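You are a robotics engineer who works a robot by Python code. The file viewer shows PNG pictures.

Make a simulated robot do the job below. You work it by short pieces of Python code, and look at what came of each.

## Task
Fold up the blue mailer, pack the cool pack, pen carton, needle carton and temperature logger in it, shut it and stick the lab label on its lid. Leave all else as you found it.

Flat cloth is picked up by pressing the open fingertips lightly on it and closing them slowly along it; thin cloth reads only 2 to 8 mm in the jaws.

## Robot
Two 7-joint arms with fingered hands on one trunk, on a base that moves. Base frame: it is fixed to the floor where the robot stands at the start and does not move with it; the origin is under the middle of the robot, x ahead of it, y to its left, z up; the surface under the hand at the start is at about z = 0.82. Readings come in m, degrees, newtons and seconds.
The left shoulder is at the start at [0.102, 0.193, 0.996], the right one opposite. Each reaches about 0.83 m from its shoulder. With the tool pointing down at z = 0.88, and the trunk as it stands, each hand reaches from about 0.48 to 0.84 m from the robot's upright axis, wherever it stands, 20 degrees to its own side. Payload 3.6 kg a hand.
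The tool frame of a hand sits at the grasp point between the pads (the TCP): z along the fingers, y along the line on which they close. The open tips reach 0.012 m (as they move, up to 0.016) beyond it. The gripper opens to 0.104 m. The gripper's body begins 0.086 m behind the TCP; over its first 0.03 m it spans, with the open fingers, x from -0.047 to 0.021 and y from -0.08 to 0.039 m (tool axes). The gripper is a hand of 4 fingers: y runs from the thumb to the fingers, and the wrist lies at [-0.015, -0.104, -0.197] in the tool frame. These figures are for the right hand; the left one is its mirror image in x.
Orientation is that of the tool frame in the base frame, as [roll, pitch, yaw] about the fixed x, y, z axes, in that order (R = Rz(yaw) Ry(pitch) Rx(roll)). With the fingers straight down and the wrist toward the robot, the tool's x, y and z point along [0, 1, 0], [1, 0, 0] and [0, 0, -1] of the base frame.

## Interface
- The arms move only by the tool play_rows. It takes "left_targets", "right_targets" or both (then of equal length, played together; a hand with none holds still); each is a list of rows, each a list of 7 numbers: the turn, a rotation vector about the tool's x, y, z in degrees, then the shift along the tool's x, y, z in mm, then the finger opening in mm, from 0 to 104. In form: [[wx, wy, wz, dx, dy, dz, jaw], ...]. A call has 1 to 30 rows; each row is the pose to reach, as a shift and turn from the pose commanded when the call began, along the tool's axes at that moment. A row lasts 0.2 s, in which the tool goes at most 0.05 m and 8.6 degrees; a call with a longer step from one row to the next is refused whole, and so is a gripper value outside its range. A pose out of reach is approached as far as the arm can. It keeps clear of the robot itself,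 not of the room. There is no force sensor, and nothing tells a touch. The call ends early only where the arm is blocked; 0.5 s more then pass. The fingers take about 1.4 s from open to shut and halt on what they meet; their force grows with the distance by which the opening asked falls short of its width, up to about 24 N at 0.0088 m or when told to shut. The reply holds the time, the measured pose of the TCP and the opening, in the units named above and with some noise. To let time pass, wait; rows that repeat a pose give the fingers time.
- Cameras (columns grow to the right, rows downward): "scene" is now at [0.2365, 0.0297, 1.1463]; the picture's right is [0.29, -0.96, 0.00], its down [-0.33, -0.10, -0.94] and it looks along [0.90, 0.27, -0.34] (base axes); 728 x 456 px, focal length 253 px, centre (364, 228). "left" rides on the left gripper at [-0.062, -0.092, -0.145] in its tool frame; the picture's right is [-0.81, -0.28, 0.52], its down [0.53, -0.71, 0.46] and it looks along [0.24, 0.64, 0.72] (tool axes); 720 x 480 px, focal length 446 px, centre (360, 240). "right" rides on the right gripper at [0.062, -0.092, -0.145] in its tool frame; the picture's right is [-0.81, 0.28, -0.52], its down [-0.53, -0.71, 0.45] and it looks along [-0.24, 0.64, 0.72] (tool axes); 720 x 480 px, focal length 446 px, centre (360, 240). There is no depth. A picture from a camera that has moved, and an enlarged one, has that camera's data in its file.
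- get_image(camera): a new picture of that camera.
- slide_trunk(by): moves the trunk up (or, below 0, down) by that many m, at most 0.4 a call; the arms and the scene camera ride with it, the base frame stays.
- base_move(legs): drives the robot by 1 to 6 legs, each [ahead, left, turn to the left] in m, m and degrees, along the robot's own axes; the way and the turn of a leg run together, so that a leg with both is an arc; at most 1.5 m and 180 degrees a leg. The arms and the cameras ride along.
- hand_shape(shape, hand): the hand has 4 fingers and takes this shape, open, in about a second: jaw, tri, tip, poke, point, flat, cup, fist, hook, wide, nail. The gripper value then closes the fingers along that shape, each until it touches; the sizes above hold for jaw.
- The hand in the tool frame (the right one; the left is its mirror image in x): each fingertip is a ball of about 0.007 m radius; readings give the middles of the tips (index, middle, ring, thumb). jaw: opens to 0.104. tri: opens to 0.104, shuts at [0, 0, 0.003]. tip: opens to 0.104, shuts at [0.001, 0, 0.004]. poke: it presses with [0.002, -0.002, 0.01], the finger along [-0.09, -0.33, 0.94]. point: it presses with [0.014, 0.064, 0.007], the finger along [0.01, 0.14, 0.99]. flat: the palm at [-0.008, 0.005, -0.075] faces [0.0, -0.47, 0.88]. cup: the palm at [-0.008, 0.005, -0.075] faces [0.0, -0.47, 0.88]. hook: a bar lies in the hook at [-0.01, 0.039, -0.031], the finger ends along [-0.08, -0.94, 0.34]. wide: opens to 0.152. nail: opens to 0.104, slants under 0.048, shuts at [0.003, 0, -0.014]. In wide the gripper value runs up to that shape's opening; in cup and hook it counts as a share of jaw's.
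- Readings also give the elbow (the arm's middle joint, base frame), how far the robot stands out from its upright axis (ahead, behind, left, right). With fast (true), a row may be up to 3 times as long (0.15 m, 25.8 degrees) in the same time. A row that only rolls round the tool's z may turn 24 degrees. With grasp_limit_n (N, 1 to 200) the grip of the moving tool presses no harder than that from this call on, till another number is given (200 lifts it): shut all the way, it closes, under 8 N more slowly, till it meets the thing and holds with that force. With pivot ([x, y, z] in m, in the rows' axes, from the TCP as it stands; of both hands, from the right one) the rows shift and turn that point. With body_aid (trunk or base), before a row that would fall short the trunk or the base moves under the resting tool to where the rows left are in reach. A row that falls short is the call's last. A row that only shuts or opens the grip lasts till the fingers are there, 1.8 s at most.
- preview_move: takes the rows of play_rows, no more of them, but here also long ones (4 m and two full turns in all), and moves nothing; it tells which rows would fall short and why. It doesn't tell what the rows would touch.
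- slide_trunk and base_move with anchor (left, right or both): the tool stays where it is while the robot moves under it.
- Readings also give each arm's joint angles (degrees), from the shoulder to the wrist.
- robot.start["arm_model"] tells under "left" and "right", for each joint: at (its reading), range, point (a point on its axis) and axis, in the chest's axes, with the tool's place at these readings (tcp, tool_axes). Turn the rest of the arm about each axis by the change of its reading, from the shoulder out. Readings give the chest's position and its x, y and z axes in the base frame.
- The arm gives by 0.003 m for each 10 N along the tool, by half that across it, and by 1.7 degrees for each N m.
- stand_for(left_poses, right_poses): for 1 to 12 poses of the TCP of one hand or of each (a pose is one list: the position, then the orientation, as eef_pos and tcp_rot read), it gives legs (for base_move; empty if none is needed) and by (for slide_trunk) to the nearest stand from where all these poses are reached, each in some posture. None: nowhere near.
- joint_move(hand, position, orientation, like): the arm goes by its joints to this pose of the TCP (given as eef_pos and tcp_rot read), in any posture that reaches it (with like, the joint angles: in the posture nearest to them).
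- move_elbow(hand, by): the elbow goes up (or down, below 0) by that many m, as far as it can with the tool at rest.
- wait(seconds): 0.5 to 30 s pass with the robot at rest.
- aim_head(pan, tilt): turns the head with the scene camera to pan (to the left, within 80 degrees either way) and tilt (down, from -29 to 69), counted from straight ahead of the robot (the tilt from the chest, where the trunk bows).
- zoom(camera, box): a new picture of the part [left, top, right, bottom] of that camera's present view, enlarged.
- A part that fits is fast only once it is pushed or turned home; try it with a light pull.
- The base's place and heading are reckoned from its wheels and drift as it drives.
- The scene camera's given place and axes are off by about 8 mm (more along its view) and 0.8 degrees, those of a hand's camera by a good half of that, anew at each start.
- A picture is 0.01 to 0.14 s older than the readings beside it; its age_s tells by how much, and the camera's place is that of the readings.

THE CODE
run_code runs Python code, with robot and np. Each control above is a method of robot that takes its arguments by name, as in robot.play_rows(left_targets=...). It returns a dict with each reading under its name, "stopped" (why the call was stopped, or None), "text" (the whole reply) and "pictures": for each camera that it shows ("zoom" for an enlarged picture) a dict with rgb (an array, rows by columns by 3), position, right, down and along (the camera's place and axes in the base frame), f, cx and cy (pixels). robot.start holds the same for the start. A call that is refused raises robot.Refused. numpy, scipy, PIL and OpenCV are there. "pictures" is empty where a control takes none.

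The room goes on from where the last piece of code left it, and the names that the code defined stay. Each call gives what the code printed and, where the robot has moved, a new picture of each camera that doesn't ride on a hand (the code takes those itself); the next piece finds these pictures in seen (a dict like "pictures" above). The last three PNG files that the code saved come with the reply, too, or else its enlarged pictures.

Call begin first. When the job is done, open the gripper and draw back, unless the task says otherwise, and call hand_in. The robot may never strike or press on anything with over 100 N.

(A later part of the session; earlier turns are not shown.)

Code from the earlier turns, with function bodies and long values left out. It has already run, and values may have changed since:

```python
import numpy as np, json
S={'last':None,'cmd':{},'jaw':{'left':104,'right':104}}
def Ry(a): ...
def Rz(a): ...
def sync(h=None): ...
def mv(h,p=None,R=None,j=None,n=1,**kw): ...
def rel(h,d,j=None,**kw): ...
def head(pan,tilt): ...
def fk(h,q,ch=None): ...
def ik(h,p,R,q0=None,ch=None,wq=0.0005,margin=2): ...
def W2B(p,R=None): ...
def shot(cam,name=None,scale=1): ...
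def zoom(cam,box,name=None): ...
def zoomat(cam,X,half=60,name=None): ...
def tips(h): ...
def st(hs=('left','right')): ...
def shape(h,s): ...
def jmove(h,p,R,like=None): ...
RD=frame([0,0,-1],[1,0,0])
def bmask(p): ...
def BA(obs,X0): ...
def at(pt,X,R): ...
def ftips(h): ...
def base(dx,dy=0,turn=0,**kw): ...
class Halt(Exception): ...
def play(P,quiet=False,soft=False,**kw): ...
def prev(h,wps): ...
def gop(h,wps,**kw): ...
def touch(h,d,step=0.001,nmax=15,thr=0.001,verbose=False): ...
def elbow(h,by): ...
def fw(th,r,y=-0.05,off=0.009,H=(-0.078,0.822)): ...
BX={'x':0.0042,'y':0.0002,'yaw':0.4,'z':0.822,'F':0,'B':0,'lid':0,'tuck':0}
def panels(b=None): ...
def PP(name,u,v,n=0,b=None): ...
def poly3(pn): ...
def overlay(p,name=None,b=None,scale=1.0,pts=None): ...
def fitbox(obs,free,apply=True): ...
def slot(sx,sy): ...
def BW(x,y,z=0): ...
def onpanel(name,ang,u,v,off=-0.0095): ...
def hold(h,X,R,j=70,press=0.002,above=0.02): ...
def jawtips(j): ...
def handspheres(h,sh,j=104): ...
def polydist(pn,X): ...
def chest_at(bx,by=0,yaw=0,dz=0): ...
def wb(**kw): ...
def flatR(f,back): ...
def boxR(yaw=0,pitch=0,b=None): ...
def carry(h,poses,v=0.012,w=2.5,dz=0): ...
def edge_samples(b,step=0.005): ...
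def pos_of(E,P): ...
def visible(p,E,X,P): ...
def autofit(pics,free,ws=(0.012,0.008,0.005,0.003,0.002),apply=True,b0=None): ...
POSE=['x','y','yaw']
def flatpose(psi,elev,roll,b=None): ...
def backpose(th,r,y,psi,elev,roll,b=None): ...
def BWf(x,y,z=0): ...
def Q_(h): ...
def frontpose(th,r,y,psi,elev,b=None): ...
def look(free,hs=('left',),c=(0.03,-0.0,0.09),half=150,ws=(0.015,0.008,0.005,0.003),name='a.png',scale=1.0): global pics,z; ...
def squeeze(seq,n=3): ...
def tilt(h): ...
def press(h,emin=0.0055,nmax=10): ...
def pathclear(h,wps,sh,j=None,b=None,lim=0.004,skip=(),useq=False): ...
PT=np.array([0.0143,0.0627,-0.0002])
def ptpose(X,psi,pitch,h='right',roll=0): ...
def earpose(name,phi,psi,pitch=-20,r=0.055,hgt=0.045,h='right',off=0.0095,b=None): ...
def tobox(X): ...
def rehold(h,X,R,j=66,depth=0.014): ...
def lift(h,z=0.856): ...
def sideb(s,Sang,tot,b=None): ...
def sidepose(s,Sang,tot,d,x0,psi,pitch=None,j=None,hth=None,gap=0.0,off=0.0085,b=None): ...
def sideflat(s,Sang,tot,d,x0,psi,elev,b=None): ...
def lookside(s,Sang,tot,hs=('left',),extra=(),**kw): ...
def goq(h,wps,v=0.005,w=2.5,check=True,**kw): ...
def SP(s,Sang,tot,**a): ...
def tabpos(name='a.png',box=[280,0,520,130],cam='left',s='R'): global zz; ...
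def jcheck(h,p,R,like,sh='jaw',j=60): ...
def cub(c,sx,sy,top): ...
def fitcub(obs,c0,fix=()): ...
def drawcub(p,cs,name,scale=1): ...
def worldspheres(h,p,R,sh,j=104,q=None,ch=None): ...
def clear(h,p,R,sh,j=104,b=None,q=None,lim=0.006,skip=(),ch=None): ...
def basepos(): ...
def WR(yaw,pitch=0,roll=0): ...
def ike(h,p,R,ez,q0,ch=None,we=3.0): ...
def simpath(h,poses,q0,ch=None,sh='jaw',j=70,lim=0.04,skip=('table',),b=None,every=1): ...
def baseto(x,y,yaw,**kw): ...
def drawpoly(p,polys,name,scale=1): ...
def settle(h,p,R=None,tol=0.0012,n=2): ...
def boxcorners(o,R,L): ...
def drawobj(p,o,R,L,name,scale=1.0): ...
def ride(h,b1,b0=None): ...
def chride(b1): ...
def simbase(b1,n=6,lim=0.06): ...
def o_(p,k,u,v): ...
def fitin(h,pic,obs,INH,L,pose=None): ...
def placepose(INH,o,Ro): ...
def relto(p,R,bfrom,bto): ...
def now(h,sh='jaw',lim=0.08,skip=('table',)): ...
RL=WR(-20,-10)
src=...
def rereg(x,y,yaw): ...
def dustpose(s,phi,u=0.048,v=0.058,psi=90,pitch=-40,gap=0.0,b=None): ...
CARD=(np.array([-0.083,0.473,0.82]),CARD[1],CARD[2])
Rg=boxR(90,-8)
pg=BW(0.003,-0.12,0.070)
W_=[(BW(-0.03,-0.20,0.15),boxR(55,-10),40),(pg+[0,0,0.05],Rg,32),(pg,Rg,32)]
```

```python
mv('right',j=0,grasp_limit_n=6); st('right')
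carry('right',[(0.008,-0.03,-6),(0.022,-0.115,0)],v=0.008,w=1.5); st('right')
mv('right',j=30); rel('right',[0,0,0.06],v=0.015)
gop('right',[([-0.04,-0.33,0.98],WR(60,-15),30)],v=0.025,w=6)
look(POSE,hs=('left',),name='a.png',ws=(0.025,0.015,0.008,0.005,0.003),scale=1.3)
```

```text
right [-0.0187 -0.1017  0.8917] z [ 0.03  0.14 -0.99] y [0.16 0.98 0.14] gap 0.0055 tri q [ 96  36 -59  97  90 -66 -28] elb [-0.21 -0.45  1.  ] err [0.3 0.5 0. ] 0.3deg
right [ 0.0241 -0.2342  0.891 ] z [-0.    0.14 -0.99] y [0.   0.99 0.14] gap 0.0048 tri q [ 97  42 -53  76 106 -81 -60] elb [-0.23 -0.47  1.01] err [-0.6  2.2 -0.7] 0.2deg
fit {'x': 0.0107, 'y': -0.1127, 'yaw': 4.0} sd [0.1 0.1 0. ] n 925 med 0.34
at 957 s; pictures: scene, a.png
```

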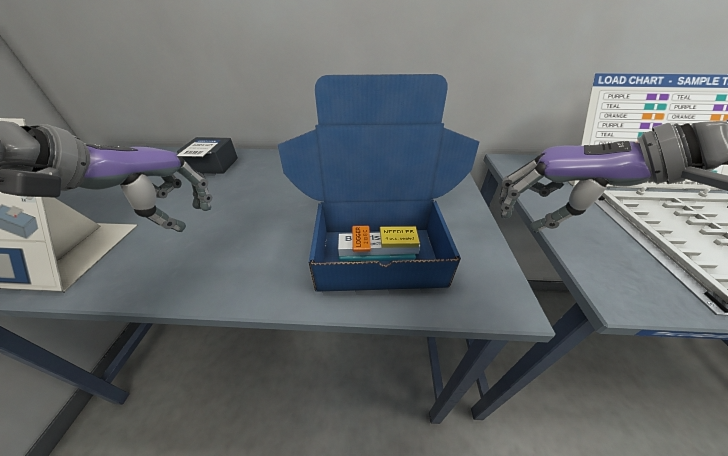

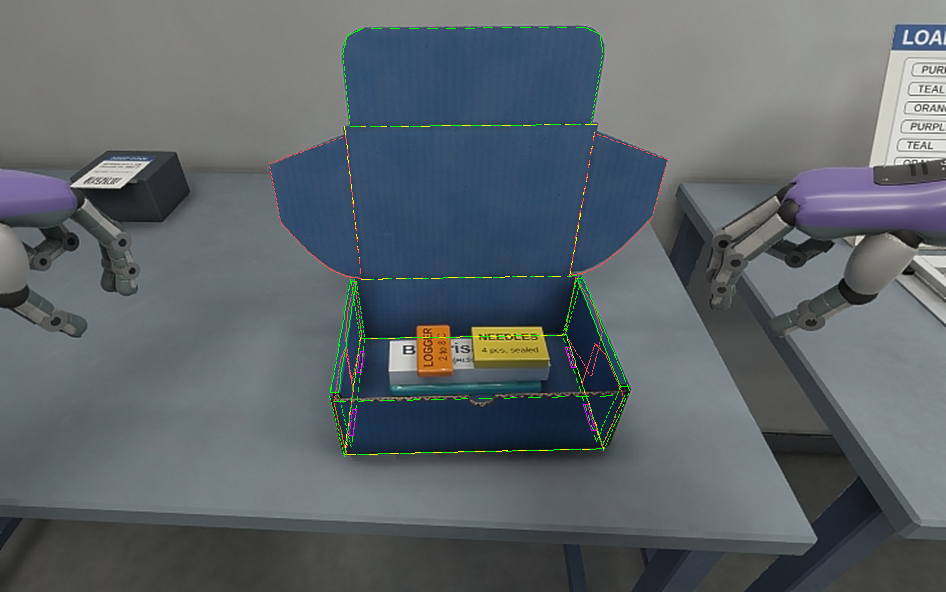

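```python
DP=((0,78),(20,78),(45,76),(70,72),(90,68),(115,60),(136,55))
def simdust(s,bp,pitch=-40,v=0.058,u=0.048):
    h='left' if s=='L' else 'right'; o='right' if s=='L' else 'left'; ch=chest_at(*bp,dz=-0.028)
    q=np.array([85,45,-50,80,80,-75,-40])
    for phi,psi in DP:
        p_,R_=dustpose(s,phi,psi=psi,pitch=pitch,u=u,v=v); q,ep,er=ik(h,p_,R_,q,ch); pts=fk(h,q,ch)[2]
        print(phi,p_.round(3),q.round().astype(int),round(ep),'el',pts[3].round(2),'d%.2f'%np.linalg.norm(pts[5]-pts[1]),dict(list(clear(h,p_,R_,'point',b=wb(**{'D'+s:phi}),q=q,ch=ch,lim=0.02).items())[:5]))
    p_,R_=BW(-0.084,0,0.06),boxR(0,-8); q,ep,er=ik(o,p_,R_,[85,35,-50,100,60,-75,30],ch); pts=fk(o,q,ch)[2]
    print('holder',q.round(),round(ep),'el',pts[3].round(2),'d%.2f'%np.linalg.norm(pts[5]-pts[1]),clear(o,p_,R_,'jaw',0,q=q,ch=ch,lim=0.02,skip=('F',)))
simdust('L',(-0.47,-0.12,-18)); simdust('R',(-0.46,-0.17,24))
```

```text
0 [0.1   0.106 0.921] [ 28  63  19  84 135 -73 -76] 0 el [-0.23  0.3   0.97] d0.49 {'DL:index': -9, 'DL:indextip': -2, 'DL:thumbtip': 6, 'DL:thumb': 14}
20 [0.083 0.105 0.923] [ 22  62  25  88 134 -73 -74] 0 el [-0.25  0.31  0.97] d0.47 {'DL:index': -1, 'DL:indextip': -1, 'DL:thumbtip': 9, 'DL:thumb': 17}
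45 [0.062 0.095 0.925] [ 14  58  33  96 131 -70 -70] 0 el [-0.27  0.31  0.96] d0.44 {'DL:indextip': -1, 'DL:index': 3, 'DL:thumbtip': 19}
70 [0.046 0.079 0.926] [  8  54  38 106 127 -63 -65] 0 el [-0.3   0.3   0.94] d0.41 {'DL:indextip': -1, 'DL:index': 7}
90 [0.038 0.062 0.926] [  4  52  40 114 122 -57 -59] 0 el [-0.32  0.3   0.94] d0.38 {'DL:indextip': -1, 'DL:index': 9}
115 [0.033 0.039 0.926] [ -1  50  40 124 111 -45 -48] 0 el [-0.34  0.3   0.94] d0.33 {'DL:indextip': -1, 'DL:index': 10}
136 [0.038 0.022 0.925] [ -3  51  38 129 101 -36 -38] 0 el [-0.34  0.31  0.94] d0.31 {'DL:indextip': -1, 'DL:index': 10}
holder [  91.    5.  -78.  128.   21. -110.   74.] 0 el [-0.19 -0.41  0.95] d0.31 {}
0 [ 0.129 -0.317  0.921] [ 30  65  13  85 137 -71 -77] 0 el [-0.17 -0.56  0.98] d0.48 {'DR:index': -9, 'DR:indextip': -2, 'DR:thumbtip': 6, 'DR:thumb': 14}
20 [ 0.112 -0.318  0.923] [ 23  64  20  89 136 -71 -75] 0 el [-0.19 -0.57  0.97] d0.47 {'DR:index': -1, 'DR:indextip': -1, 'DR:thumbtip': 9, 'DR:thumb': 17}
45 [ 0.091 -0.312  0.925] [ 15  60  29  97 133 -67 -71] 0 el [-0.21 -0.57  0.96] d0.44 {'DR:indextip': -1, 'DR:index': 3, 'DR:thumbtip': 19}
70 [ 0.072 -0.297  0.926] [  8  57  35 107 128 -61 -66] 0 el [-0.24 -0.58  0.95] d0.40 {'DR:indextip': -1, 'DR:index': 7}
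90 [ 0.061 -0.282  0.926] [  4  54  37 114 124 -54 -60] 0 el [-0.25 -0.58  0.95] d0.37 {'DR:indextip': -1, 'DR:index': 9}
115 [ 0.054 -0.26   0.926] [ -2  53  38 125 113 -42 -49] 0 el [-0.27 -0.58  0.95] d0.33 {'DR:indextip': -1, 'DR:index': 10}
136 [ 0.056 -0.243  0.925] [ -4  55  36 130 102 -32 -38] 0 el [-0.27 -0.59  0.96] d0.31 {'DR:indextip': -1, 'DR:index': 10}
holder [  91.    6.  -78.  131.   21. -112.   76.] 0 el [-0.22  0.15  0.95] d0.30 {}
at 957 s; pictures: none, as the robot has not moved
```

```python
gop('right',[([-0.09,-0.22,0.98],boxR(15,-15),30)],v=0.025,w=6)
gop('left',[([-0.03,0.20,0.97],WR(-50,-25),30)],v=0.025,w=6)
baseto(-0.51,-0.12,-15,anchor='both'); st()
shape('left','point'); head(18,42)
look(POSE+['lid','F','B'],hs=('left','right'),name=None)
Rh=boxR(0,-12); ph=BW(-0.0845,-0.03,0.062)
W_=[(ph+[0,0,0.06],Rh,30),(ph,Rh,30)]
print(prev('right',W_), pathclear('right',W_,'jaw',lim=0.008,useq=True))
gop('right',W_[:1],v=0.02,w=6); settle('right',W_[0][0]); rel('right',[0,0,-0.06],v=0.012); st('right'); print(tobox(tips('right')))
z=zoomat('scene',BW(0,0.03,0.1),120,'a.png')
```

```text
Traceback (most recent call last):
  File "code187", line 1, in <module>
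    gop('right',[([-0.09,-0.22,0.98],boxR(15,-15),30)],v=0.025,w=6)
    ~~~^^^^^^^^^^^^^^^^^^^^^^^^^^^^^^^^^^^^^^^^^^^^^^^^^^^^^^^^^^^^
Halt: preview: [6 rows] right hand would fall short: row 6 (row 6: joint 4 at its end (1 is at the shoulder); short by 0.006 m and 2.0 degrees; the last pose is in reach with the trunk moved by -0.05 m; with body_aid the robot looks for a place from which the rows are in reach)
at 957 s; pictures: scene
```

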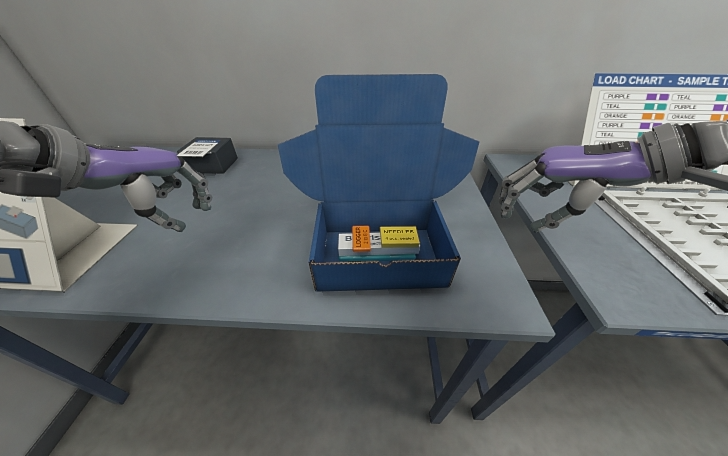

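```python
gop('left',[([-0.03,0.20,0.97],WR(-50,-25),30)],v=0.025,w=6)
baseto(-0.52,-0.11,-16,anchor='both'); st()
shape('left','point'); head(18,42)
look(POSE+['lid','F','B'],hs=('left','right'),name=None)
Rh=boxR(0,-12); ph=BW(-0.0845,-0.03,0.062)
W_=[(ph+[0.01,-0.05,0.09],boxR(15,-10),30),(ph+[0,0,0.06],Rh,30),(ph,Rh,30)]
print(prev('right',W_), pathclear('right',W_,'jaw',lim=0.008,useq=True))
gop('right',W_[:2],v=0.02,w=6); settle('right',W_[1][0]); rel('right',[0,0,-0.06],v=0.012); st('right'); print(tobox(tips('right')))
z=zoomat('scene',BW(0,0.03,0.1),120,'a.png')
```

```text
base at [-0.521  -0.1087] -16.3397442920156  None
left [-0.0298  0.1961  0.9695] z [ 0.27 -0.33 -0.91] y [ 0.58 -0.7   0.42] gap 0.0313 tri q [ 19  48  59 110 101 -88 -37] elb [-0.35  0.3   0.91] err [0. 0. 0.] 0.0deg
right [-0.042  -0.3317  0.9805] z [ 0.13  0.22 -0.97] y [0.49 0.83 0.26] gap 0.0293 tri q [100  47 -51 103 102 -68 -28] elb [-0.34 -0.59  1.03] err [0. 0. 0.] 0.0deg
left point [[-0.0137, 0.0663, -0.0011], [0.0091, -0.0069, -0.0554], [0.0243, -0.0107, -0.0576], [-0.0187, 0.0335, -0.0275]] 0.0 
head [17.9, 41.9] 
fit {'x': 0.0104, 'y': -0.1147, 'yaw': 4.3, 'lid': -2.1, 'F': 87.0, 'B': 87.1} sd [0.1 0.1 0.  0.1 0.1 0.1] n 1825 med 0.45
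[11 rows] every row is in reach {}
right [-0.0722 -0.1489  0.885 ] z [ 0.21  0.01 -0.98] y [0.98 0.07 0.21] gap 0.0293 tri q [101  16 -82 127  25 -96  78] elb [-0.23 -0.46  1.  ] err [-0.2 -1.5 -0.9] 0.2deg
[[-0.062  -0.0191  0.0632]
 [-0.0627 -0.0369  0.0631]
 [-0.1033 -0.0524  0.1166]
 [-0.1073 -0.0289  0.0558]]
at 970 s; pictures: scene, a.png
```

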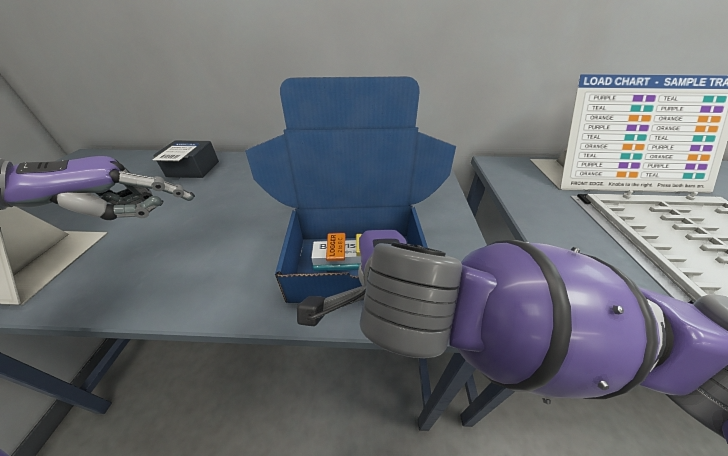

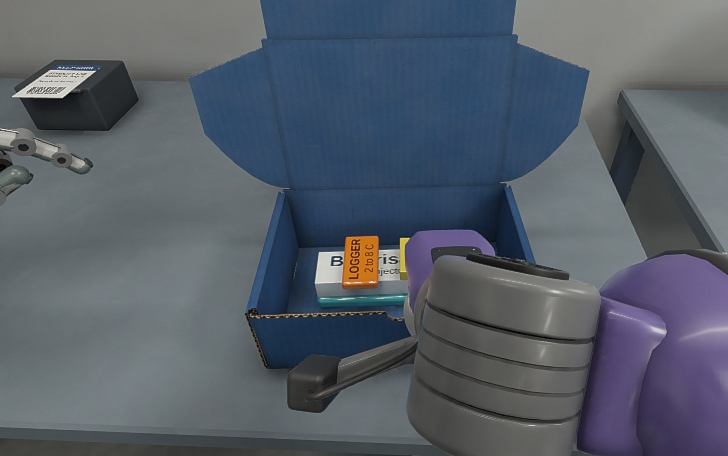

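```python
mv('right',None,boxR(0,-5),n=2); mv('right',j=0,grasp_limit_n=20); st('right')
rel('right',[0,0,-0.007],v=0.002); st('right'); print(tobox(tips('right')))
p0,R0_=dustpose('L',0,psi=90,gap=0.014)
W_=[(p0+Rz(BX['yaw'])@[-0.04,0.085,0.01],R0_,104),(p0+Rz(BX['yaw'])@[0,0.06,0],R0_,104),(p0,R0_,104)]
print(prev('left',W_), pathclear('left',W_,'point',lim=0.02,useq=True))
gop('left',W_[:2],v=0.02,w=5); st('left'); now('left','point')
gop('left',W_[2:],v=0.015); settle('left',p0); st('left'); now('left','point')
look(POSE+['lid','B'],hs=(),name='a.png',c=(0.03,0.05,0.13),half=120,ws=(0.008,0.005,0.003),scale=1.3)
```

```text
right [-0.072  -0.1488  0.8854] z [ 0.09  0.   -1.  ] y [0.99 0.07 0.09] gap 0.0 tri q [102  14 -78 122  34 -97  74] elb [-0.23 -0.45  1.  ] err [ 0.  -1.4 -0.5] 0.3deg
right [-0.0721 -0.1495  0.885 ] z [ 0.09  0.01 -1.  ] y [0.99 0.07 0.09] gap 0.0 tri q [102  15 -78 122  34 -97  74] elb [-0.23 -0.45  1.  ] err [-0.1 -2.1  6.1] 0.2deg
[[-0.0799 -0.0213  0.0598]
 [-0.08   -0.0346  0.0602]
 [-0.0957 -0.0547  0.1275]
 [-0.0915 -0.0286  0.0608]]
[10 rows] left hand would fall short: row 8 (row 8: joint 6 at its end (1 is at the shoulder); short by 0.009 m and 0.0 degrees; another posture of the arm reaches the last pose; with body_aid the robot looks for a place from which the rows are in reach) {'DL:indextip': (13, 18), 'DL:index': (11, 19), 'DL:thumbtip': (14, 19)}
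Traceback (most recent call last):
  File "code189", line 6, in <module>
    gop('left',W_[:2],v=0.02,w=5); st('left'); now('left','point')
    ~~~^^^^^^^^^^^^^^^^^^^^^^^^^^
Halt: preview: [8 rows] left hand would fall short: row 8 (row 8: joint 6 at its end (1 is at the shoulder); short by 0.009 m and 0.0 degrees; the last pose is in reach with the trunk moved by -0.05 m; with body_aid the robot looks for a place from which the rows are in reach)
at 973 s; pictures: scene
```

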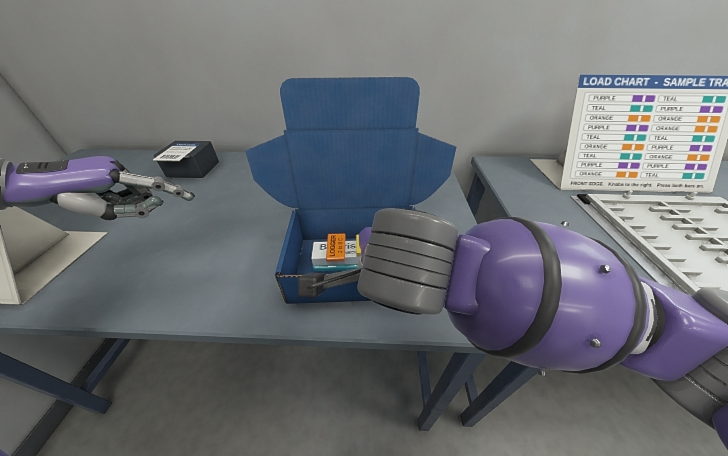

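```python
rel('right',[0,0,0.002]); elbow('left',0.08); sync('left'); st()
p0,R0_=dustpose('L',0,psi=80,gap=0.018); Qb=Rz(BX['yaw'])
W_=[(p0+Qb@[-0.06,0.05,0.0],R0_,104),(p0+Qb@[0,0.048,0],R0_,104),(p0,R0_,104)]
print(prev('left',W_), pathclear('left',W_,'point',lim=0.02,useq=True))
gop('left',W_[:2],v=0.02,w=5); st('left'); now('left','point')
gop('left',W_[2:],v=0.015); settle('left',p0); st('left'); now('left','point')
look(POSE+['lid','B'],hs=(),name='a.png',c=(0.03,0.05,0.13),half=120,ws=(0.008,0.005,0.003),scale=1.3)
```

```text
elbow [-0.4   0.35  1.  ] 
left [-0.0288  0.1961  0.9699] z [ 0.27 -0.33 -0.91] y [ 0.58 -0.7   0.42] gap 0.0962 point q [-14  58  68 110 117 -66 -44] elb [-0.4   0.35  1.  ] err [0. 0. 0.] 0.0deg
right [-0.072  -0.1492  0.8846] z [ 0.09  0.01 -1.  ] y [0.99 0.07 0.09] gap 0.0 tri q [102  15 -79 122  34 -96  75] elb [-0.23 -0.45  1.01] err [ 0.  -1.8  3.7] 0.1deg
[10 rows] every row is in reach {'DL:indextip': (16, 11), 'DL:index': (10, 18), 'DL:thumbtip': (11, 18), 'DL:thumb': (17, 18)}
left [0.1134 0.1537 0.9201] z [ 0.16 -0.62 -0.76] y [ 0.19 -0.74  0.64] gap 0.0962 point q [ 69  61 -13  51 132 -89 -85] elb [-0.2   0.28  0.99] err [0.  0.3 0.2] 0.1deg
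left clear {'DL:indextip': 27, 'DL:index': 31, 'DL:thumbtip': 54, 'DL:thumb': 60}
left [0.1168 0.1043 0.9184] z [ 0.16 -0.62 -0.76] y [ 0.19 -0.74  0.64] gap 0.0962 point q [ 65  60 -12  62 131 -80 -80] elb [-0.21  0.27  0.98] err [-0.1  0.3 -0.9] 0.2deg
left clear {'DL:index': 9, 'DL:thumbtip': 11, 'DL:indextip': 16, 'DL:thumb': 17}
fit {'x': 0.0102, 'y': -0.1139, 'yaw': 4.0, 'lid': -1.6, 'B': 87.3} sd [0.1 0.1 0.  0.1 0.1] n 458 med 0.25
at 980 s; pictures: scene, a.png
```

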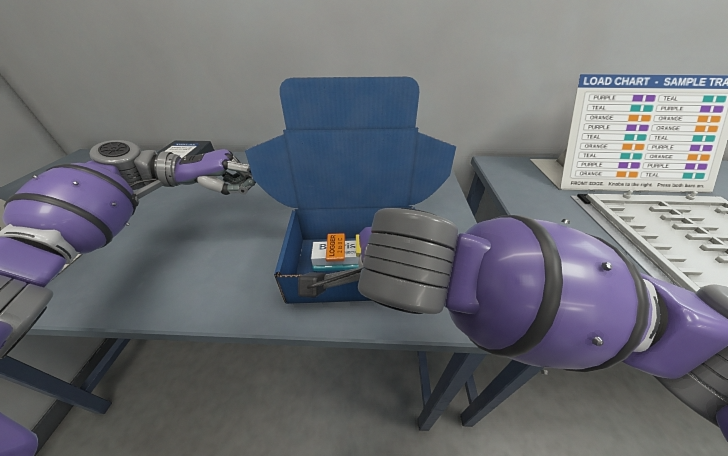

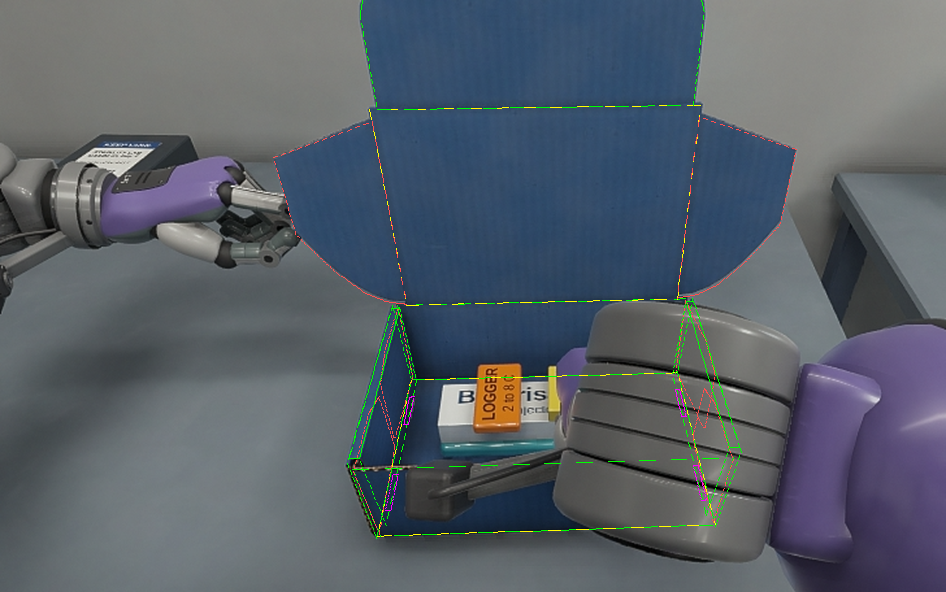

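```python
B0=dict(BX)
def dpath(s,phis,b,**kw):
    return [dustpose(s,f,psi=np.interp(f,[x[0] for x in DP],[x[1] for x in DP]),b=b,**kw) for f in phis]
gop('left',dpath('L',(0,12,24,35,45),B0),v=0.006,w=3); st()
BX.update(DL=35,lid=10)
look(POSE+['lid','B','DL'],hs=(),name='a.png',c=(0.03,0.05,0.13),half=125,ws=(0.025,0.015,0.008,0.005,0.003),scale=1.3)
```

```text
left [0.0592 0.0956 0.9249] z [ 0.2  -0.61 -0.77] y [ 0.24 -0.73  0.64] gap 0.0004 point q [ 33  69   7  86 141 -64 -77] elb [-0.28  0.32  0.99] err [-0.5  1.6  0.5] 0.4deg
right [-0.0703 -0.1492  0.885 ] z [ 0.09  0.01 -1.  ] y [0.99 0.07 0.09] gap 0.0 tri q [103  15 -79 122  34 -97  75] elb [-0.23 -0.45  1.  ] err [ 1.7 -1.8  4.1] 0.2deg
fit {'x': 0.01, 'y': -0.1133, 'yaw': 4.1, 'lid': 5.9, 'B': 91.7, 'DL': 18.7} sd [0.1 0.1 0.  0.1 0.1 0.5] n 506 med 0.29
at 983 s; pictures: scene, a.png
```

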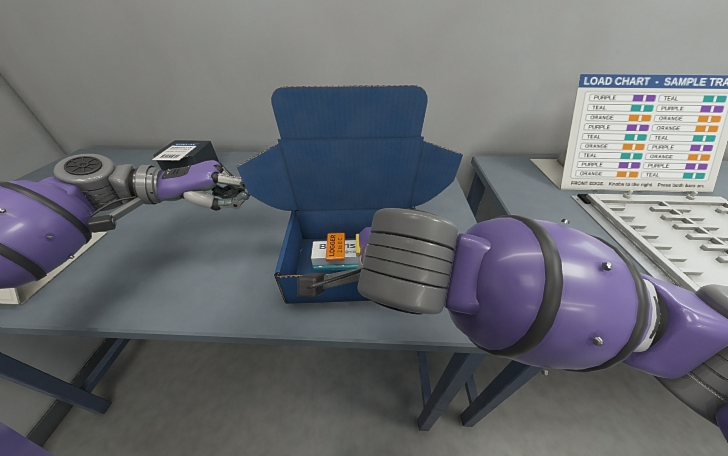

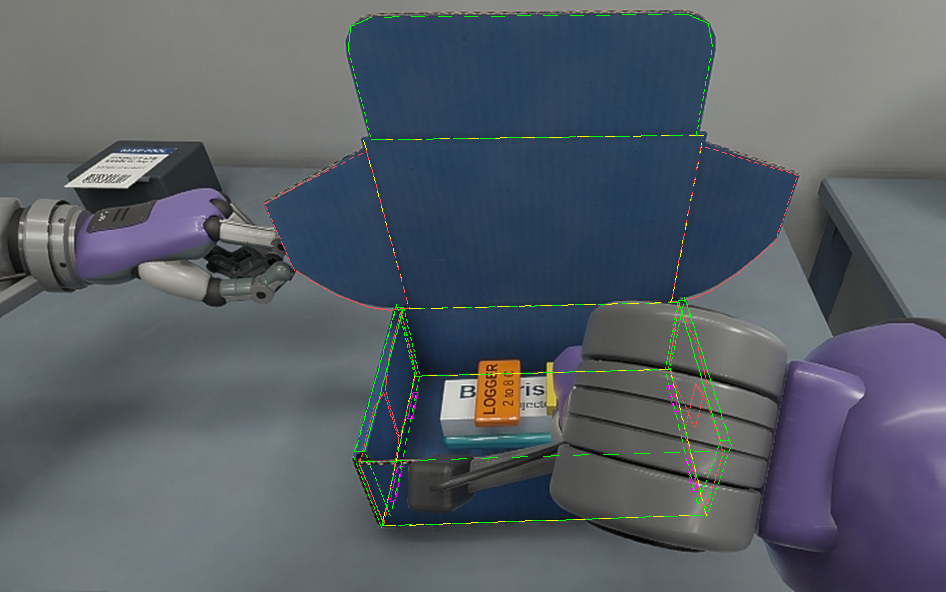

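```python
gop('left',dpath('L',(57,68,80),B0),v=0.006,w=3); st('left'); print(ftips('left')[0])
BX.update(DL=55,lid=10)
look(POSE+['lid','B','DL'],hs=(),name='a.png',c=(0.03,0.05,0.13),half=125,ws=(0.025,0.015,0.008,0.005,0.003),scale=1.3)
```

```text
left [0.0399 0.0721 0.928 ] z [ 0.27 -0.59 -0.76] y [ 0.32 -0.69  0.65] gap 0.0004 point q [ 16  66  22 101 135 -52 -69] elb [-0.32  0.33  0.98] err [1.5 2.9 2.3] 1.1deg
[-0.0132  0.0648 -0.0007]
fit {'x': 0.0111, 'y': -0.1134, 'yaw': 3.4, 'lid': 20.1, 'B': 88.8, 'DL': 29.0} sd [0.1 0.1 0.1 0.1 0.  0.4] n 458 med 0.43
at 985 s; pictures: scene, a.png
```

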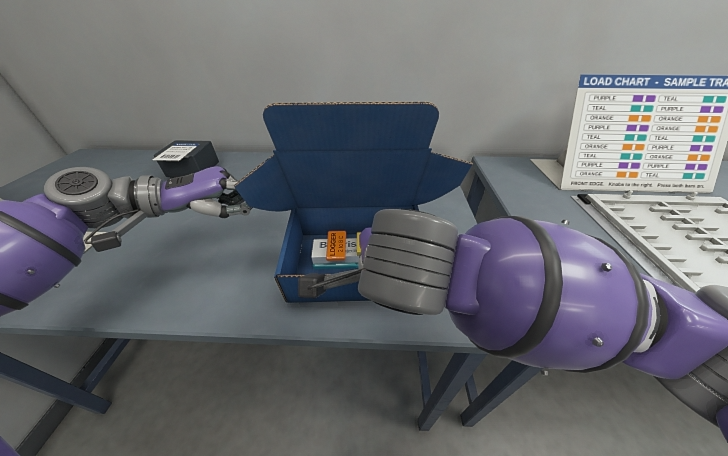

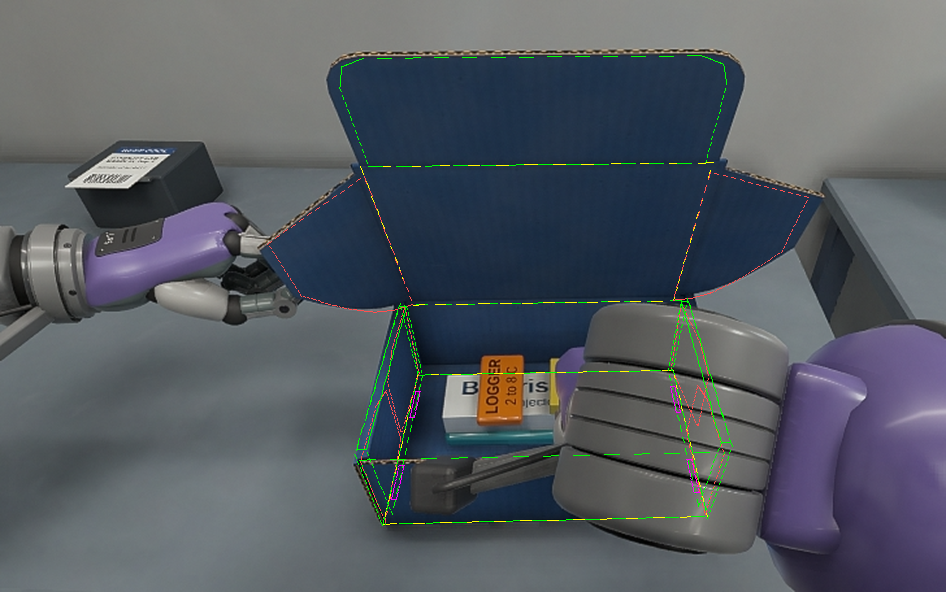

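```python
BX.update(lid=25,B=90,DL=32,x=0.0102,y=-0.1139,yaw=4.0)
z=zoomat('scene',BW(0.03,0.05,0.13),125); pl=shot('left')
autofit([z,pl],['lid','DL','B'],ws=(0.02,0.012,0.008,0.005,0.003)); overlay(z,'a.png',scale=1.3); overlay(pl,'b.png')
now('left','point',lim=0.02)
def onflap(s,X,b=None):
    o,R,_=panels(b)['D'+s]; L_=(np.asarray(X)-o)@R; L_[...,1]*=-1 if s=='L' else 1; return L_
print(onflap('L',tips('left')))
```

```text
fit {'lid': 13.3, 'DL': 34.3, 'B': 94.1} sd [0.1 0.3 0. ] n 768 med 0.49
left clear {'DL:indextip': -4, 'DL:thumb': -4, 'DL:index': 0, 'DL:thumbtip': 0}
[[ 0.0197  0.0713 -0.0055]
 [ 0.1038  0.0703 -0.0478]
 [ 0.1061  0.0691 -0.0646]
 [ 0.0615  0.0745 -0.0116]]
at 985 s; pictures: a.png, b.png
```

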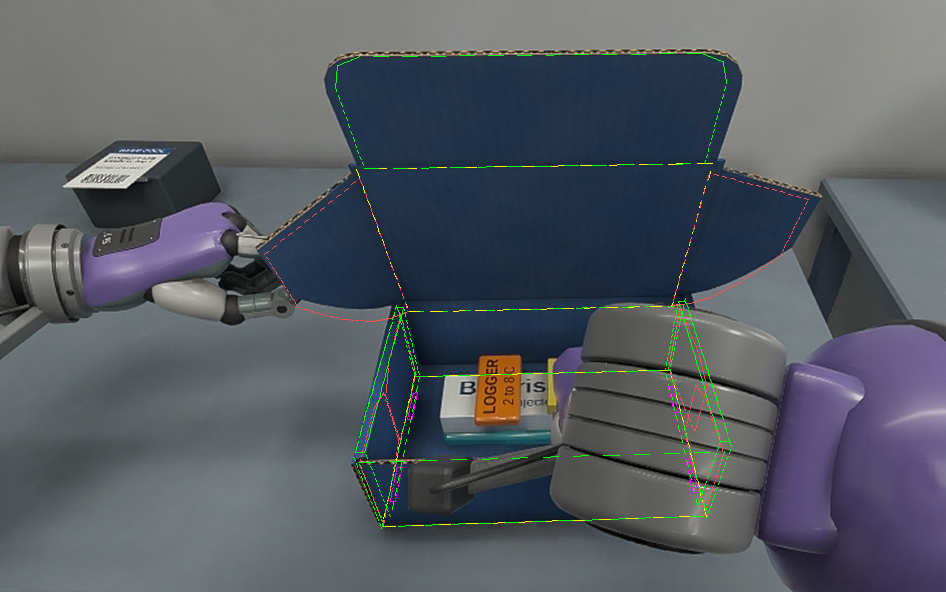

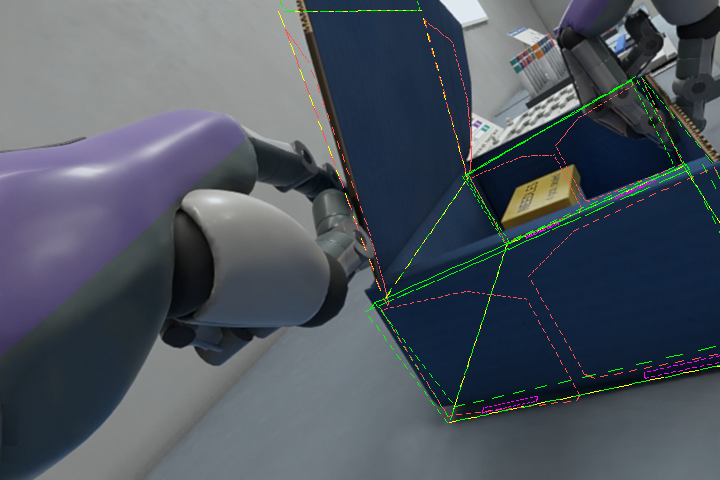

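```python
s_=1/1.3; BX.update(B=89.5)
fitbox([(z,('lid',0.159,0.114),(351*s_,163*s_)),(z,('lid',0.159,-0.114),(724*s_,160*s_)),(z,('DR',0.074,0.127),(824*s_,197*s_)),(z,('DL',0.074,-0.127),(252*s_,246*s_))],['lid','DL'])
autofit([z,pl],['lid','DL'],ws=(0.005,0.003,0.002)); overlay(z,'a.png',scale=1.3); overlay(pl,'b.png')
now('left','point',lim=0.02); print(onflap('L',tips('left')))
```

```text
{'lid': 19.7, 'DL': 25.1} res [ 7.2 10.2 13.5  8.1]
fit {'lid': 19.1, 'DL': 27.4} sd [0.1 0.4] n 756 med 0.34
left clear {'DL:indextip': -9, 'DL:index': -8, 'DL:thumbtip': -7, 'DL:thumb': -6}
[[ 0.0225  0.0733  0.0012]
 [ 0.111   0.0726 -0.0306]
 [ 0.1153  0.0712 -0.047 ]
 [ 0.0647  0.0769  0.0002]]
at 985 s; pictures: a.png, b.png
```

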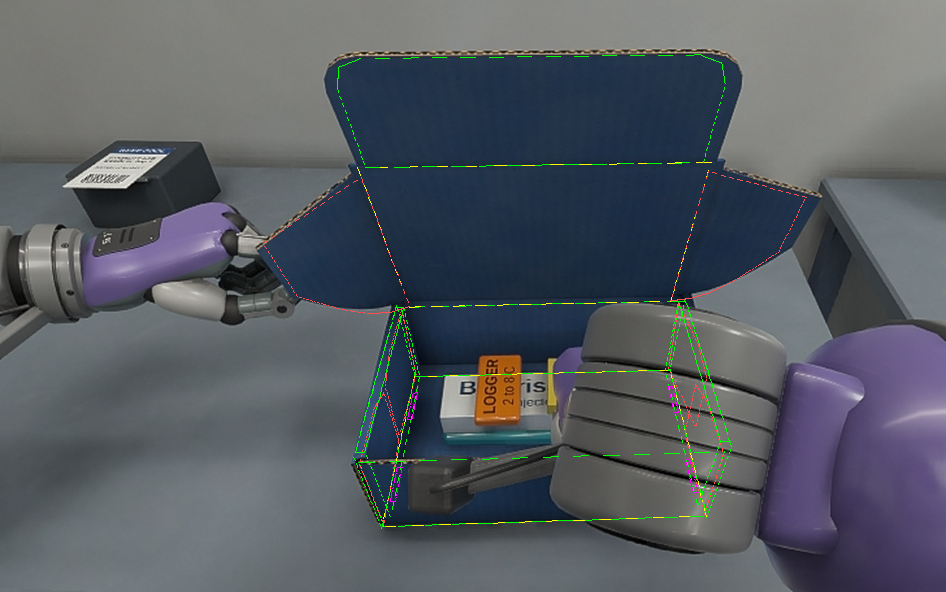

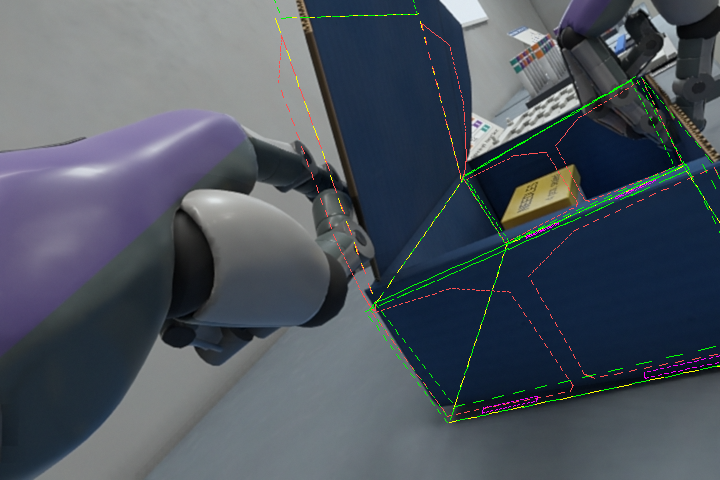

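```python
BX.update(pitch=-3,z=0.826,F=90,B=90)
fitbox([(z,('lid',0.159,0.114),(351*s_,163*s_)),(z,('lid',0.159,-0.114),(724*s_,160*s_)),(z,('DR',0.074,0.127),(824*s_,197*s_)),(z,('DL',0.074,-0.127),(252*s_,246*s_)),(pl,('DL',0.074,-0.127),(300,0))][:4],['lid','DL'])
autofit([z,pl],['x','y','yaw','z','pitch','lid','DL','B','F'],ws=(0.008,0.005,0.003,0.002)); overlay(z,'a.png',scale=1.3); overlay(pl,'b.png')
now('left','point',lim=0.02); print(onflap('L',tips('left')))
```

```text
{'lid': 18.1, 'DL': 26.9} res [3.3 5.8 8.  2.7]
fit {'x': 0.0104, 'y': -0.1147, 'yaw': 3.2, 'z': 0.8271, 'pitch': -4.6, 'lid': 16.0, 'DL': 30.5, 'B': 91.4, 'F': 91.0} sd [0.1 0.1 0.  0.1 0.  0.  0.3 0.  0.1] n 1025 med 0.24
left clear {'DL:thumb': -4, 'DL:indextip': -3, 'DL:thumbtip': -1, 'DL:index': 1}
[[ 0.0201  0.0607 -0.0069]
 [ 0.1072  0.0612 -0.0424]
 [ 0.1109  0.0591 -0.0589]
 [ 0.0621  0.0655 -0.0099]]
at 985 s; pictures: a.png, b.png
```

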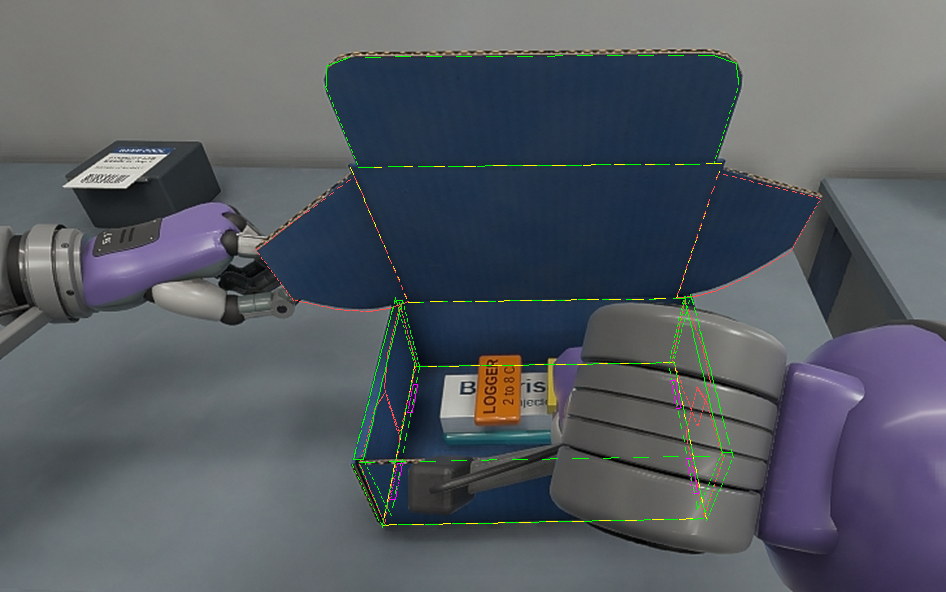

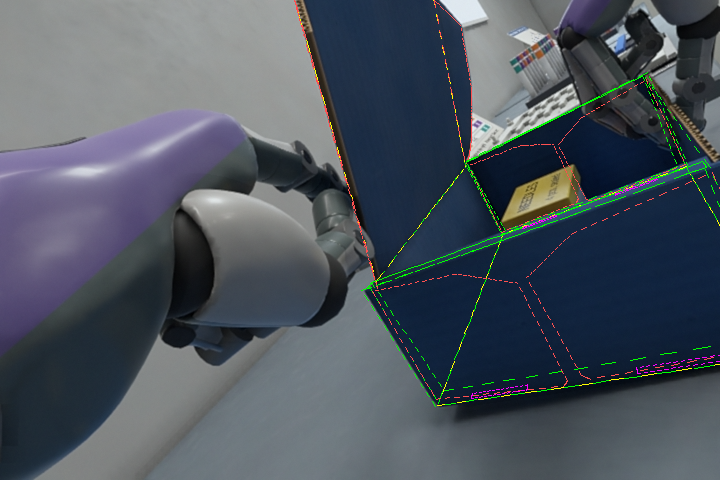

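```python
def dp2(s,phi,lid,Bw=90,u=0.058,v=0.072,gap=0.0,psi=None,b=None):
    bb=dict(b or B0); bb.update(lid=lid,B=Bw,pitch=0,z=0.822)
    return dustpose(s,phi,u=u,v=v,gap=gap,psi=psi or np.interp(phi,[x[0] for x in DP],[x[1] for x in DP]),b=bb)
gop('left',dpath('L',(62,45),B0)+[dp2('L',12,5,89)],v=0.006,w=3); st('left')
BX.update(pitch=0,z=0.822,F=87,B=89,lid=5,DL=12,x=B0['x'],y=B0['y'],yaw=B0['yaw'])
def lookd(s,free=None,ws=(0.015,0.008,0.005,0.003,0.002),name='a.png'):
    global z,pl
    h='left' if s=='L' else 'right'
    z=zoomat('scene',BW(0.03,0.05 if s=='L' else -0.05,0.13),125); pl=shot(h)
    autofit([z,pl],free or ['x','y','yaw','z','pitch','lid','B','D'+s],ws=ws); overlay(z,name,scale=1.2); overlay(pl,'b.png')
    print('tip on flap',onflap(s,tips(h))[[0,3]].round(3).tolist())
lookd('L')
```

```text
left [0.0723 0.1138 0.9361] z [ 0.18 -0.62 -0.77] y [ 0.22 -0.74  0.64] gap 0.0004 point q [ 44  67   2  78 138 -72 -77] elb [-0.26  0.31  0.99] err [-0.3  0.3  0. ] 0.2deg
fit {'x': 0.0049, 'y': -0.1088, 'yaw': 7.1, 'z': 0.8207, 'pitch': -0.9, 'lid': 1.3, 'B': 92.3, 'DL': 12.1} sd [0.1 0.1 0.  0.1 0.  0.  0.  0.2] n 969 med 0.21
tip on flap [[0.045, 0.071, -0.027], [0.085, 0.071, -0.026]]
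at 989 s; pictures: scene, a.png, b.png
```

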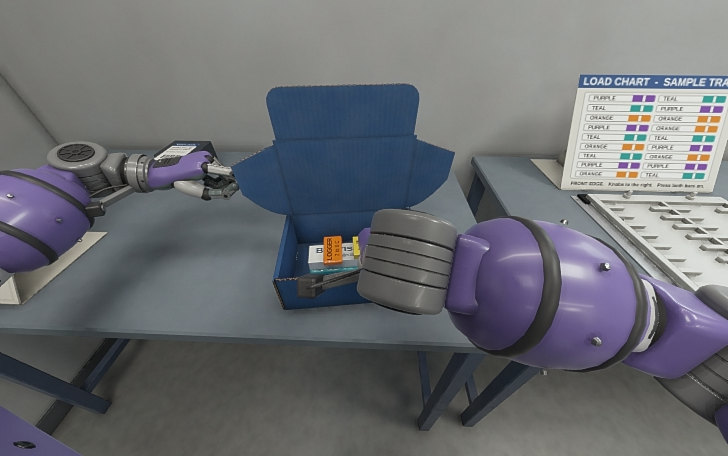

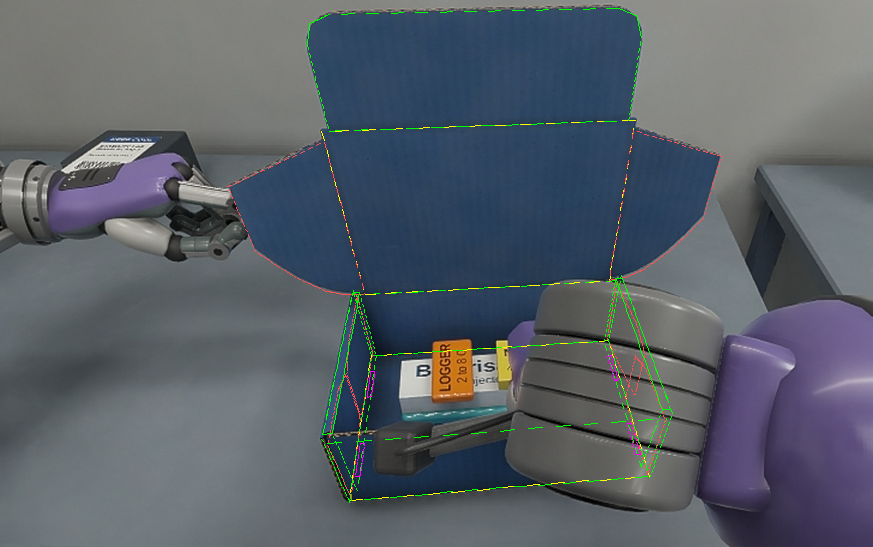

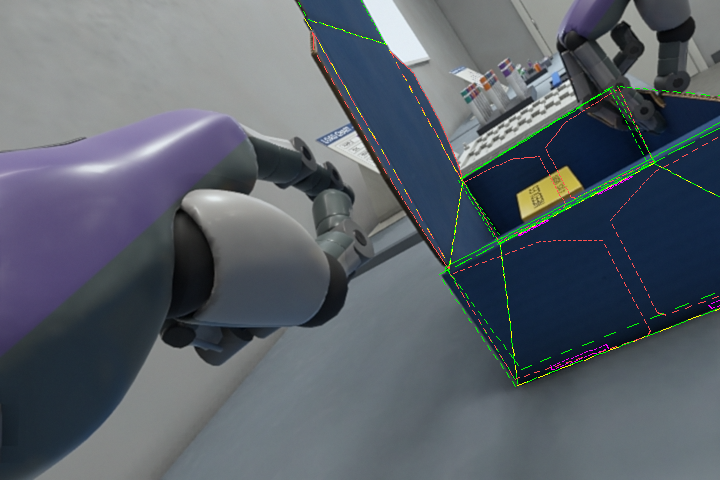

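```python
st(); print(tobox(tips('right'))); pr=shot('right'); autofit([z,pl,pr],['x','y','yaw','z','pitch','lid','B','F','DL'],ws=(0.005,0.003,0.002)); overlay(pr,'a.png',scale=1.3)
zz=zoom('left',[540,0,720,160],'b.png')
```

```text
left [0.0723 0.1138 0.9361] z [ 0.18 -0.62 -0.77] y [ 0.22 -0.74  0.64] gap 0.0004 point q [ 44  67   2  78 138 -72 -77] elb [-0.26  0.31  0.99] err [-0.3  0.3  0. ] 0.2deg
right [-0.0732 -0.1477  0.8833] z [ 0.09  0.01 -1.  ] y [0.99 0.08 0.09] gap 0.0 tri q [102  15 -79 122  34 -97  75] elb [-0.23 -0.45  1.  ] err [-1.2 -0.3  2.4] 0.3deg
[[-0.0764 -0.0204  0.0575]
 [-0.0765 -0.0379  0.0577]
 [-0.0927 -0.0543  0.1267]
 [-0.0881 -0.0292  0.0569]]
fit {'x': 0.0043, 'y': -0.1087, 'yaw': 7.1, 'z': 0.8208, 'pitch': -0.8, 'lid': 1.5, 'B': 92.1, 'F': 90.3, 'DL': 12.1} sd [0.1 0.1 0.  0.1 0.  0.  0.  0.1 0.2] n 1188 med 0.18
at 989 s; pictures: a.png, b.png
```

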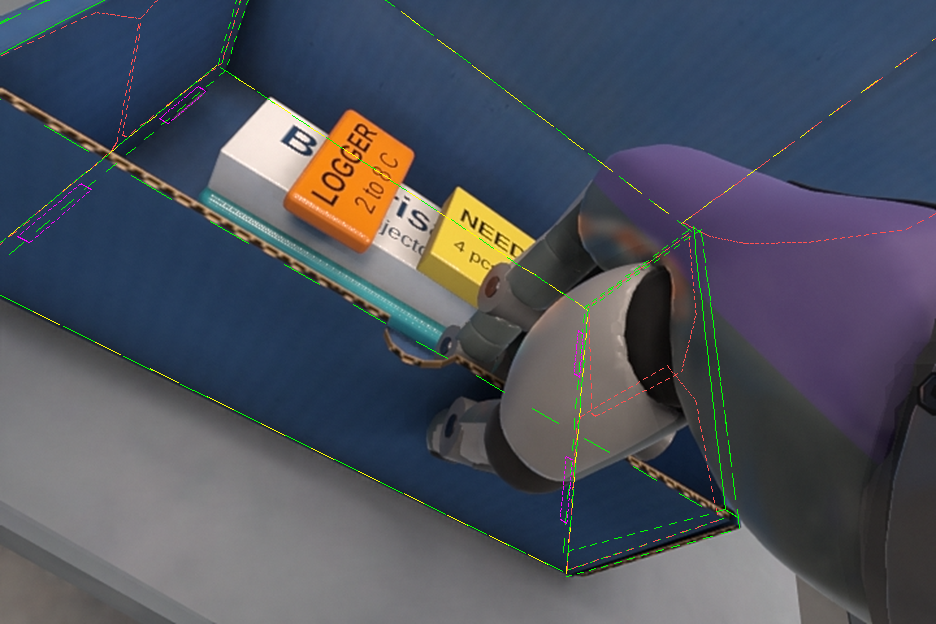

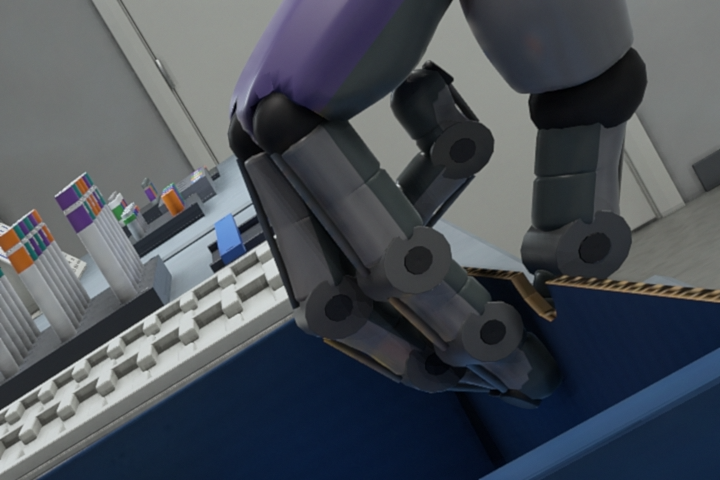

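```python
press('right',emin=0.006)
BX.update(pitch=0,z=0.822); B0=dict(BX)
gop('left',[dp2('L',12,3,91,gap=0.006),dp2('L',22,8,91),dp2('L',33,13,91),dp2('L',45,14,91),dp2('L',55,12,91)],v=0.006,w=3); st()
BX.update(lid=14,DL=48)
lookd('L')
```

```text
right [-0.073  -0.1477  0.8829] z [ 0.09  0.01 -1.  ] y [0.99 0.08 0.09] gap 0.0 tri q [102  15 -79 122  34 -96  75] elb [-0.23 -0.45  1.  ] err [-1.  -0.2  6. ] 0.3deg
  tips z [0.8791 0.8793 0.9484 0.8785]
left [0.0021 0.0985 0.9239] z [ 0.25 -0.6  -0.76] y [ 0.3  -0.7   0.65] gap 0.0959 point q [  6  61  35 103 134 -59 -69] elb [-0.35  0.33  0.97] err [ 0.   1.7 -1.2] 0.6deg
right [-0.0717 -0.1468  0.8821] z [ 0.09  0.01 -1.  ] y [0.99 0.08 0.09] gap 0.0 tri q [102  15 -79 122  34 -96  75] elb [-0.23 -0.45  1.  ] err [0.3 0.6 5.2] 0.4deg
fit {'x': 0.0051, 'y': -0.1085, 'yaw': 6.9, 'z': 0.8196, 'pitch': -1.4, 'lid': 11.3, 'B': 91.9, 'DL': 51.0} sd [0.1 0.1 0.  0.1 0.  0.  0.  0.2] n 1007 med 0.25
tip on flap [[0.056, 0.07, -0.011], [0.091, 0.075, -0.03]]
at 993 s; pictures: scene, a.png, b.png
```

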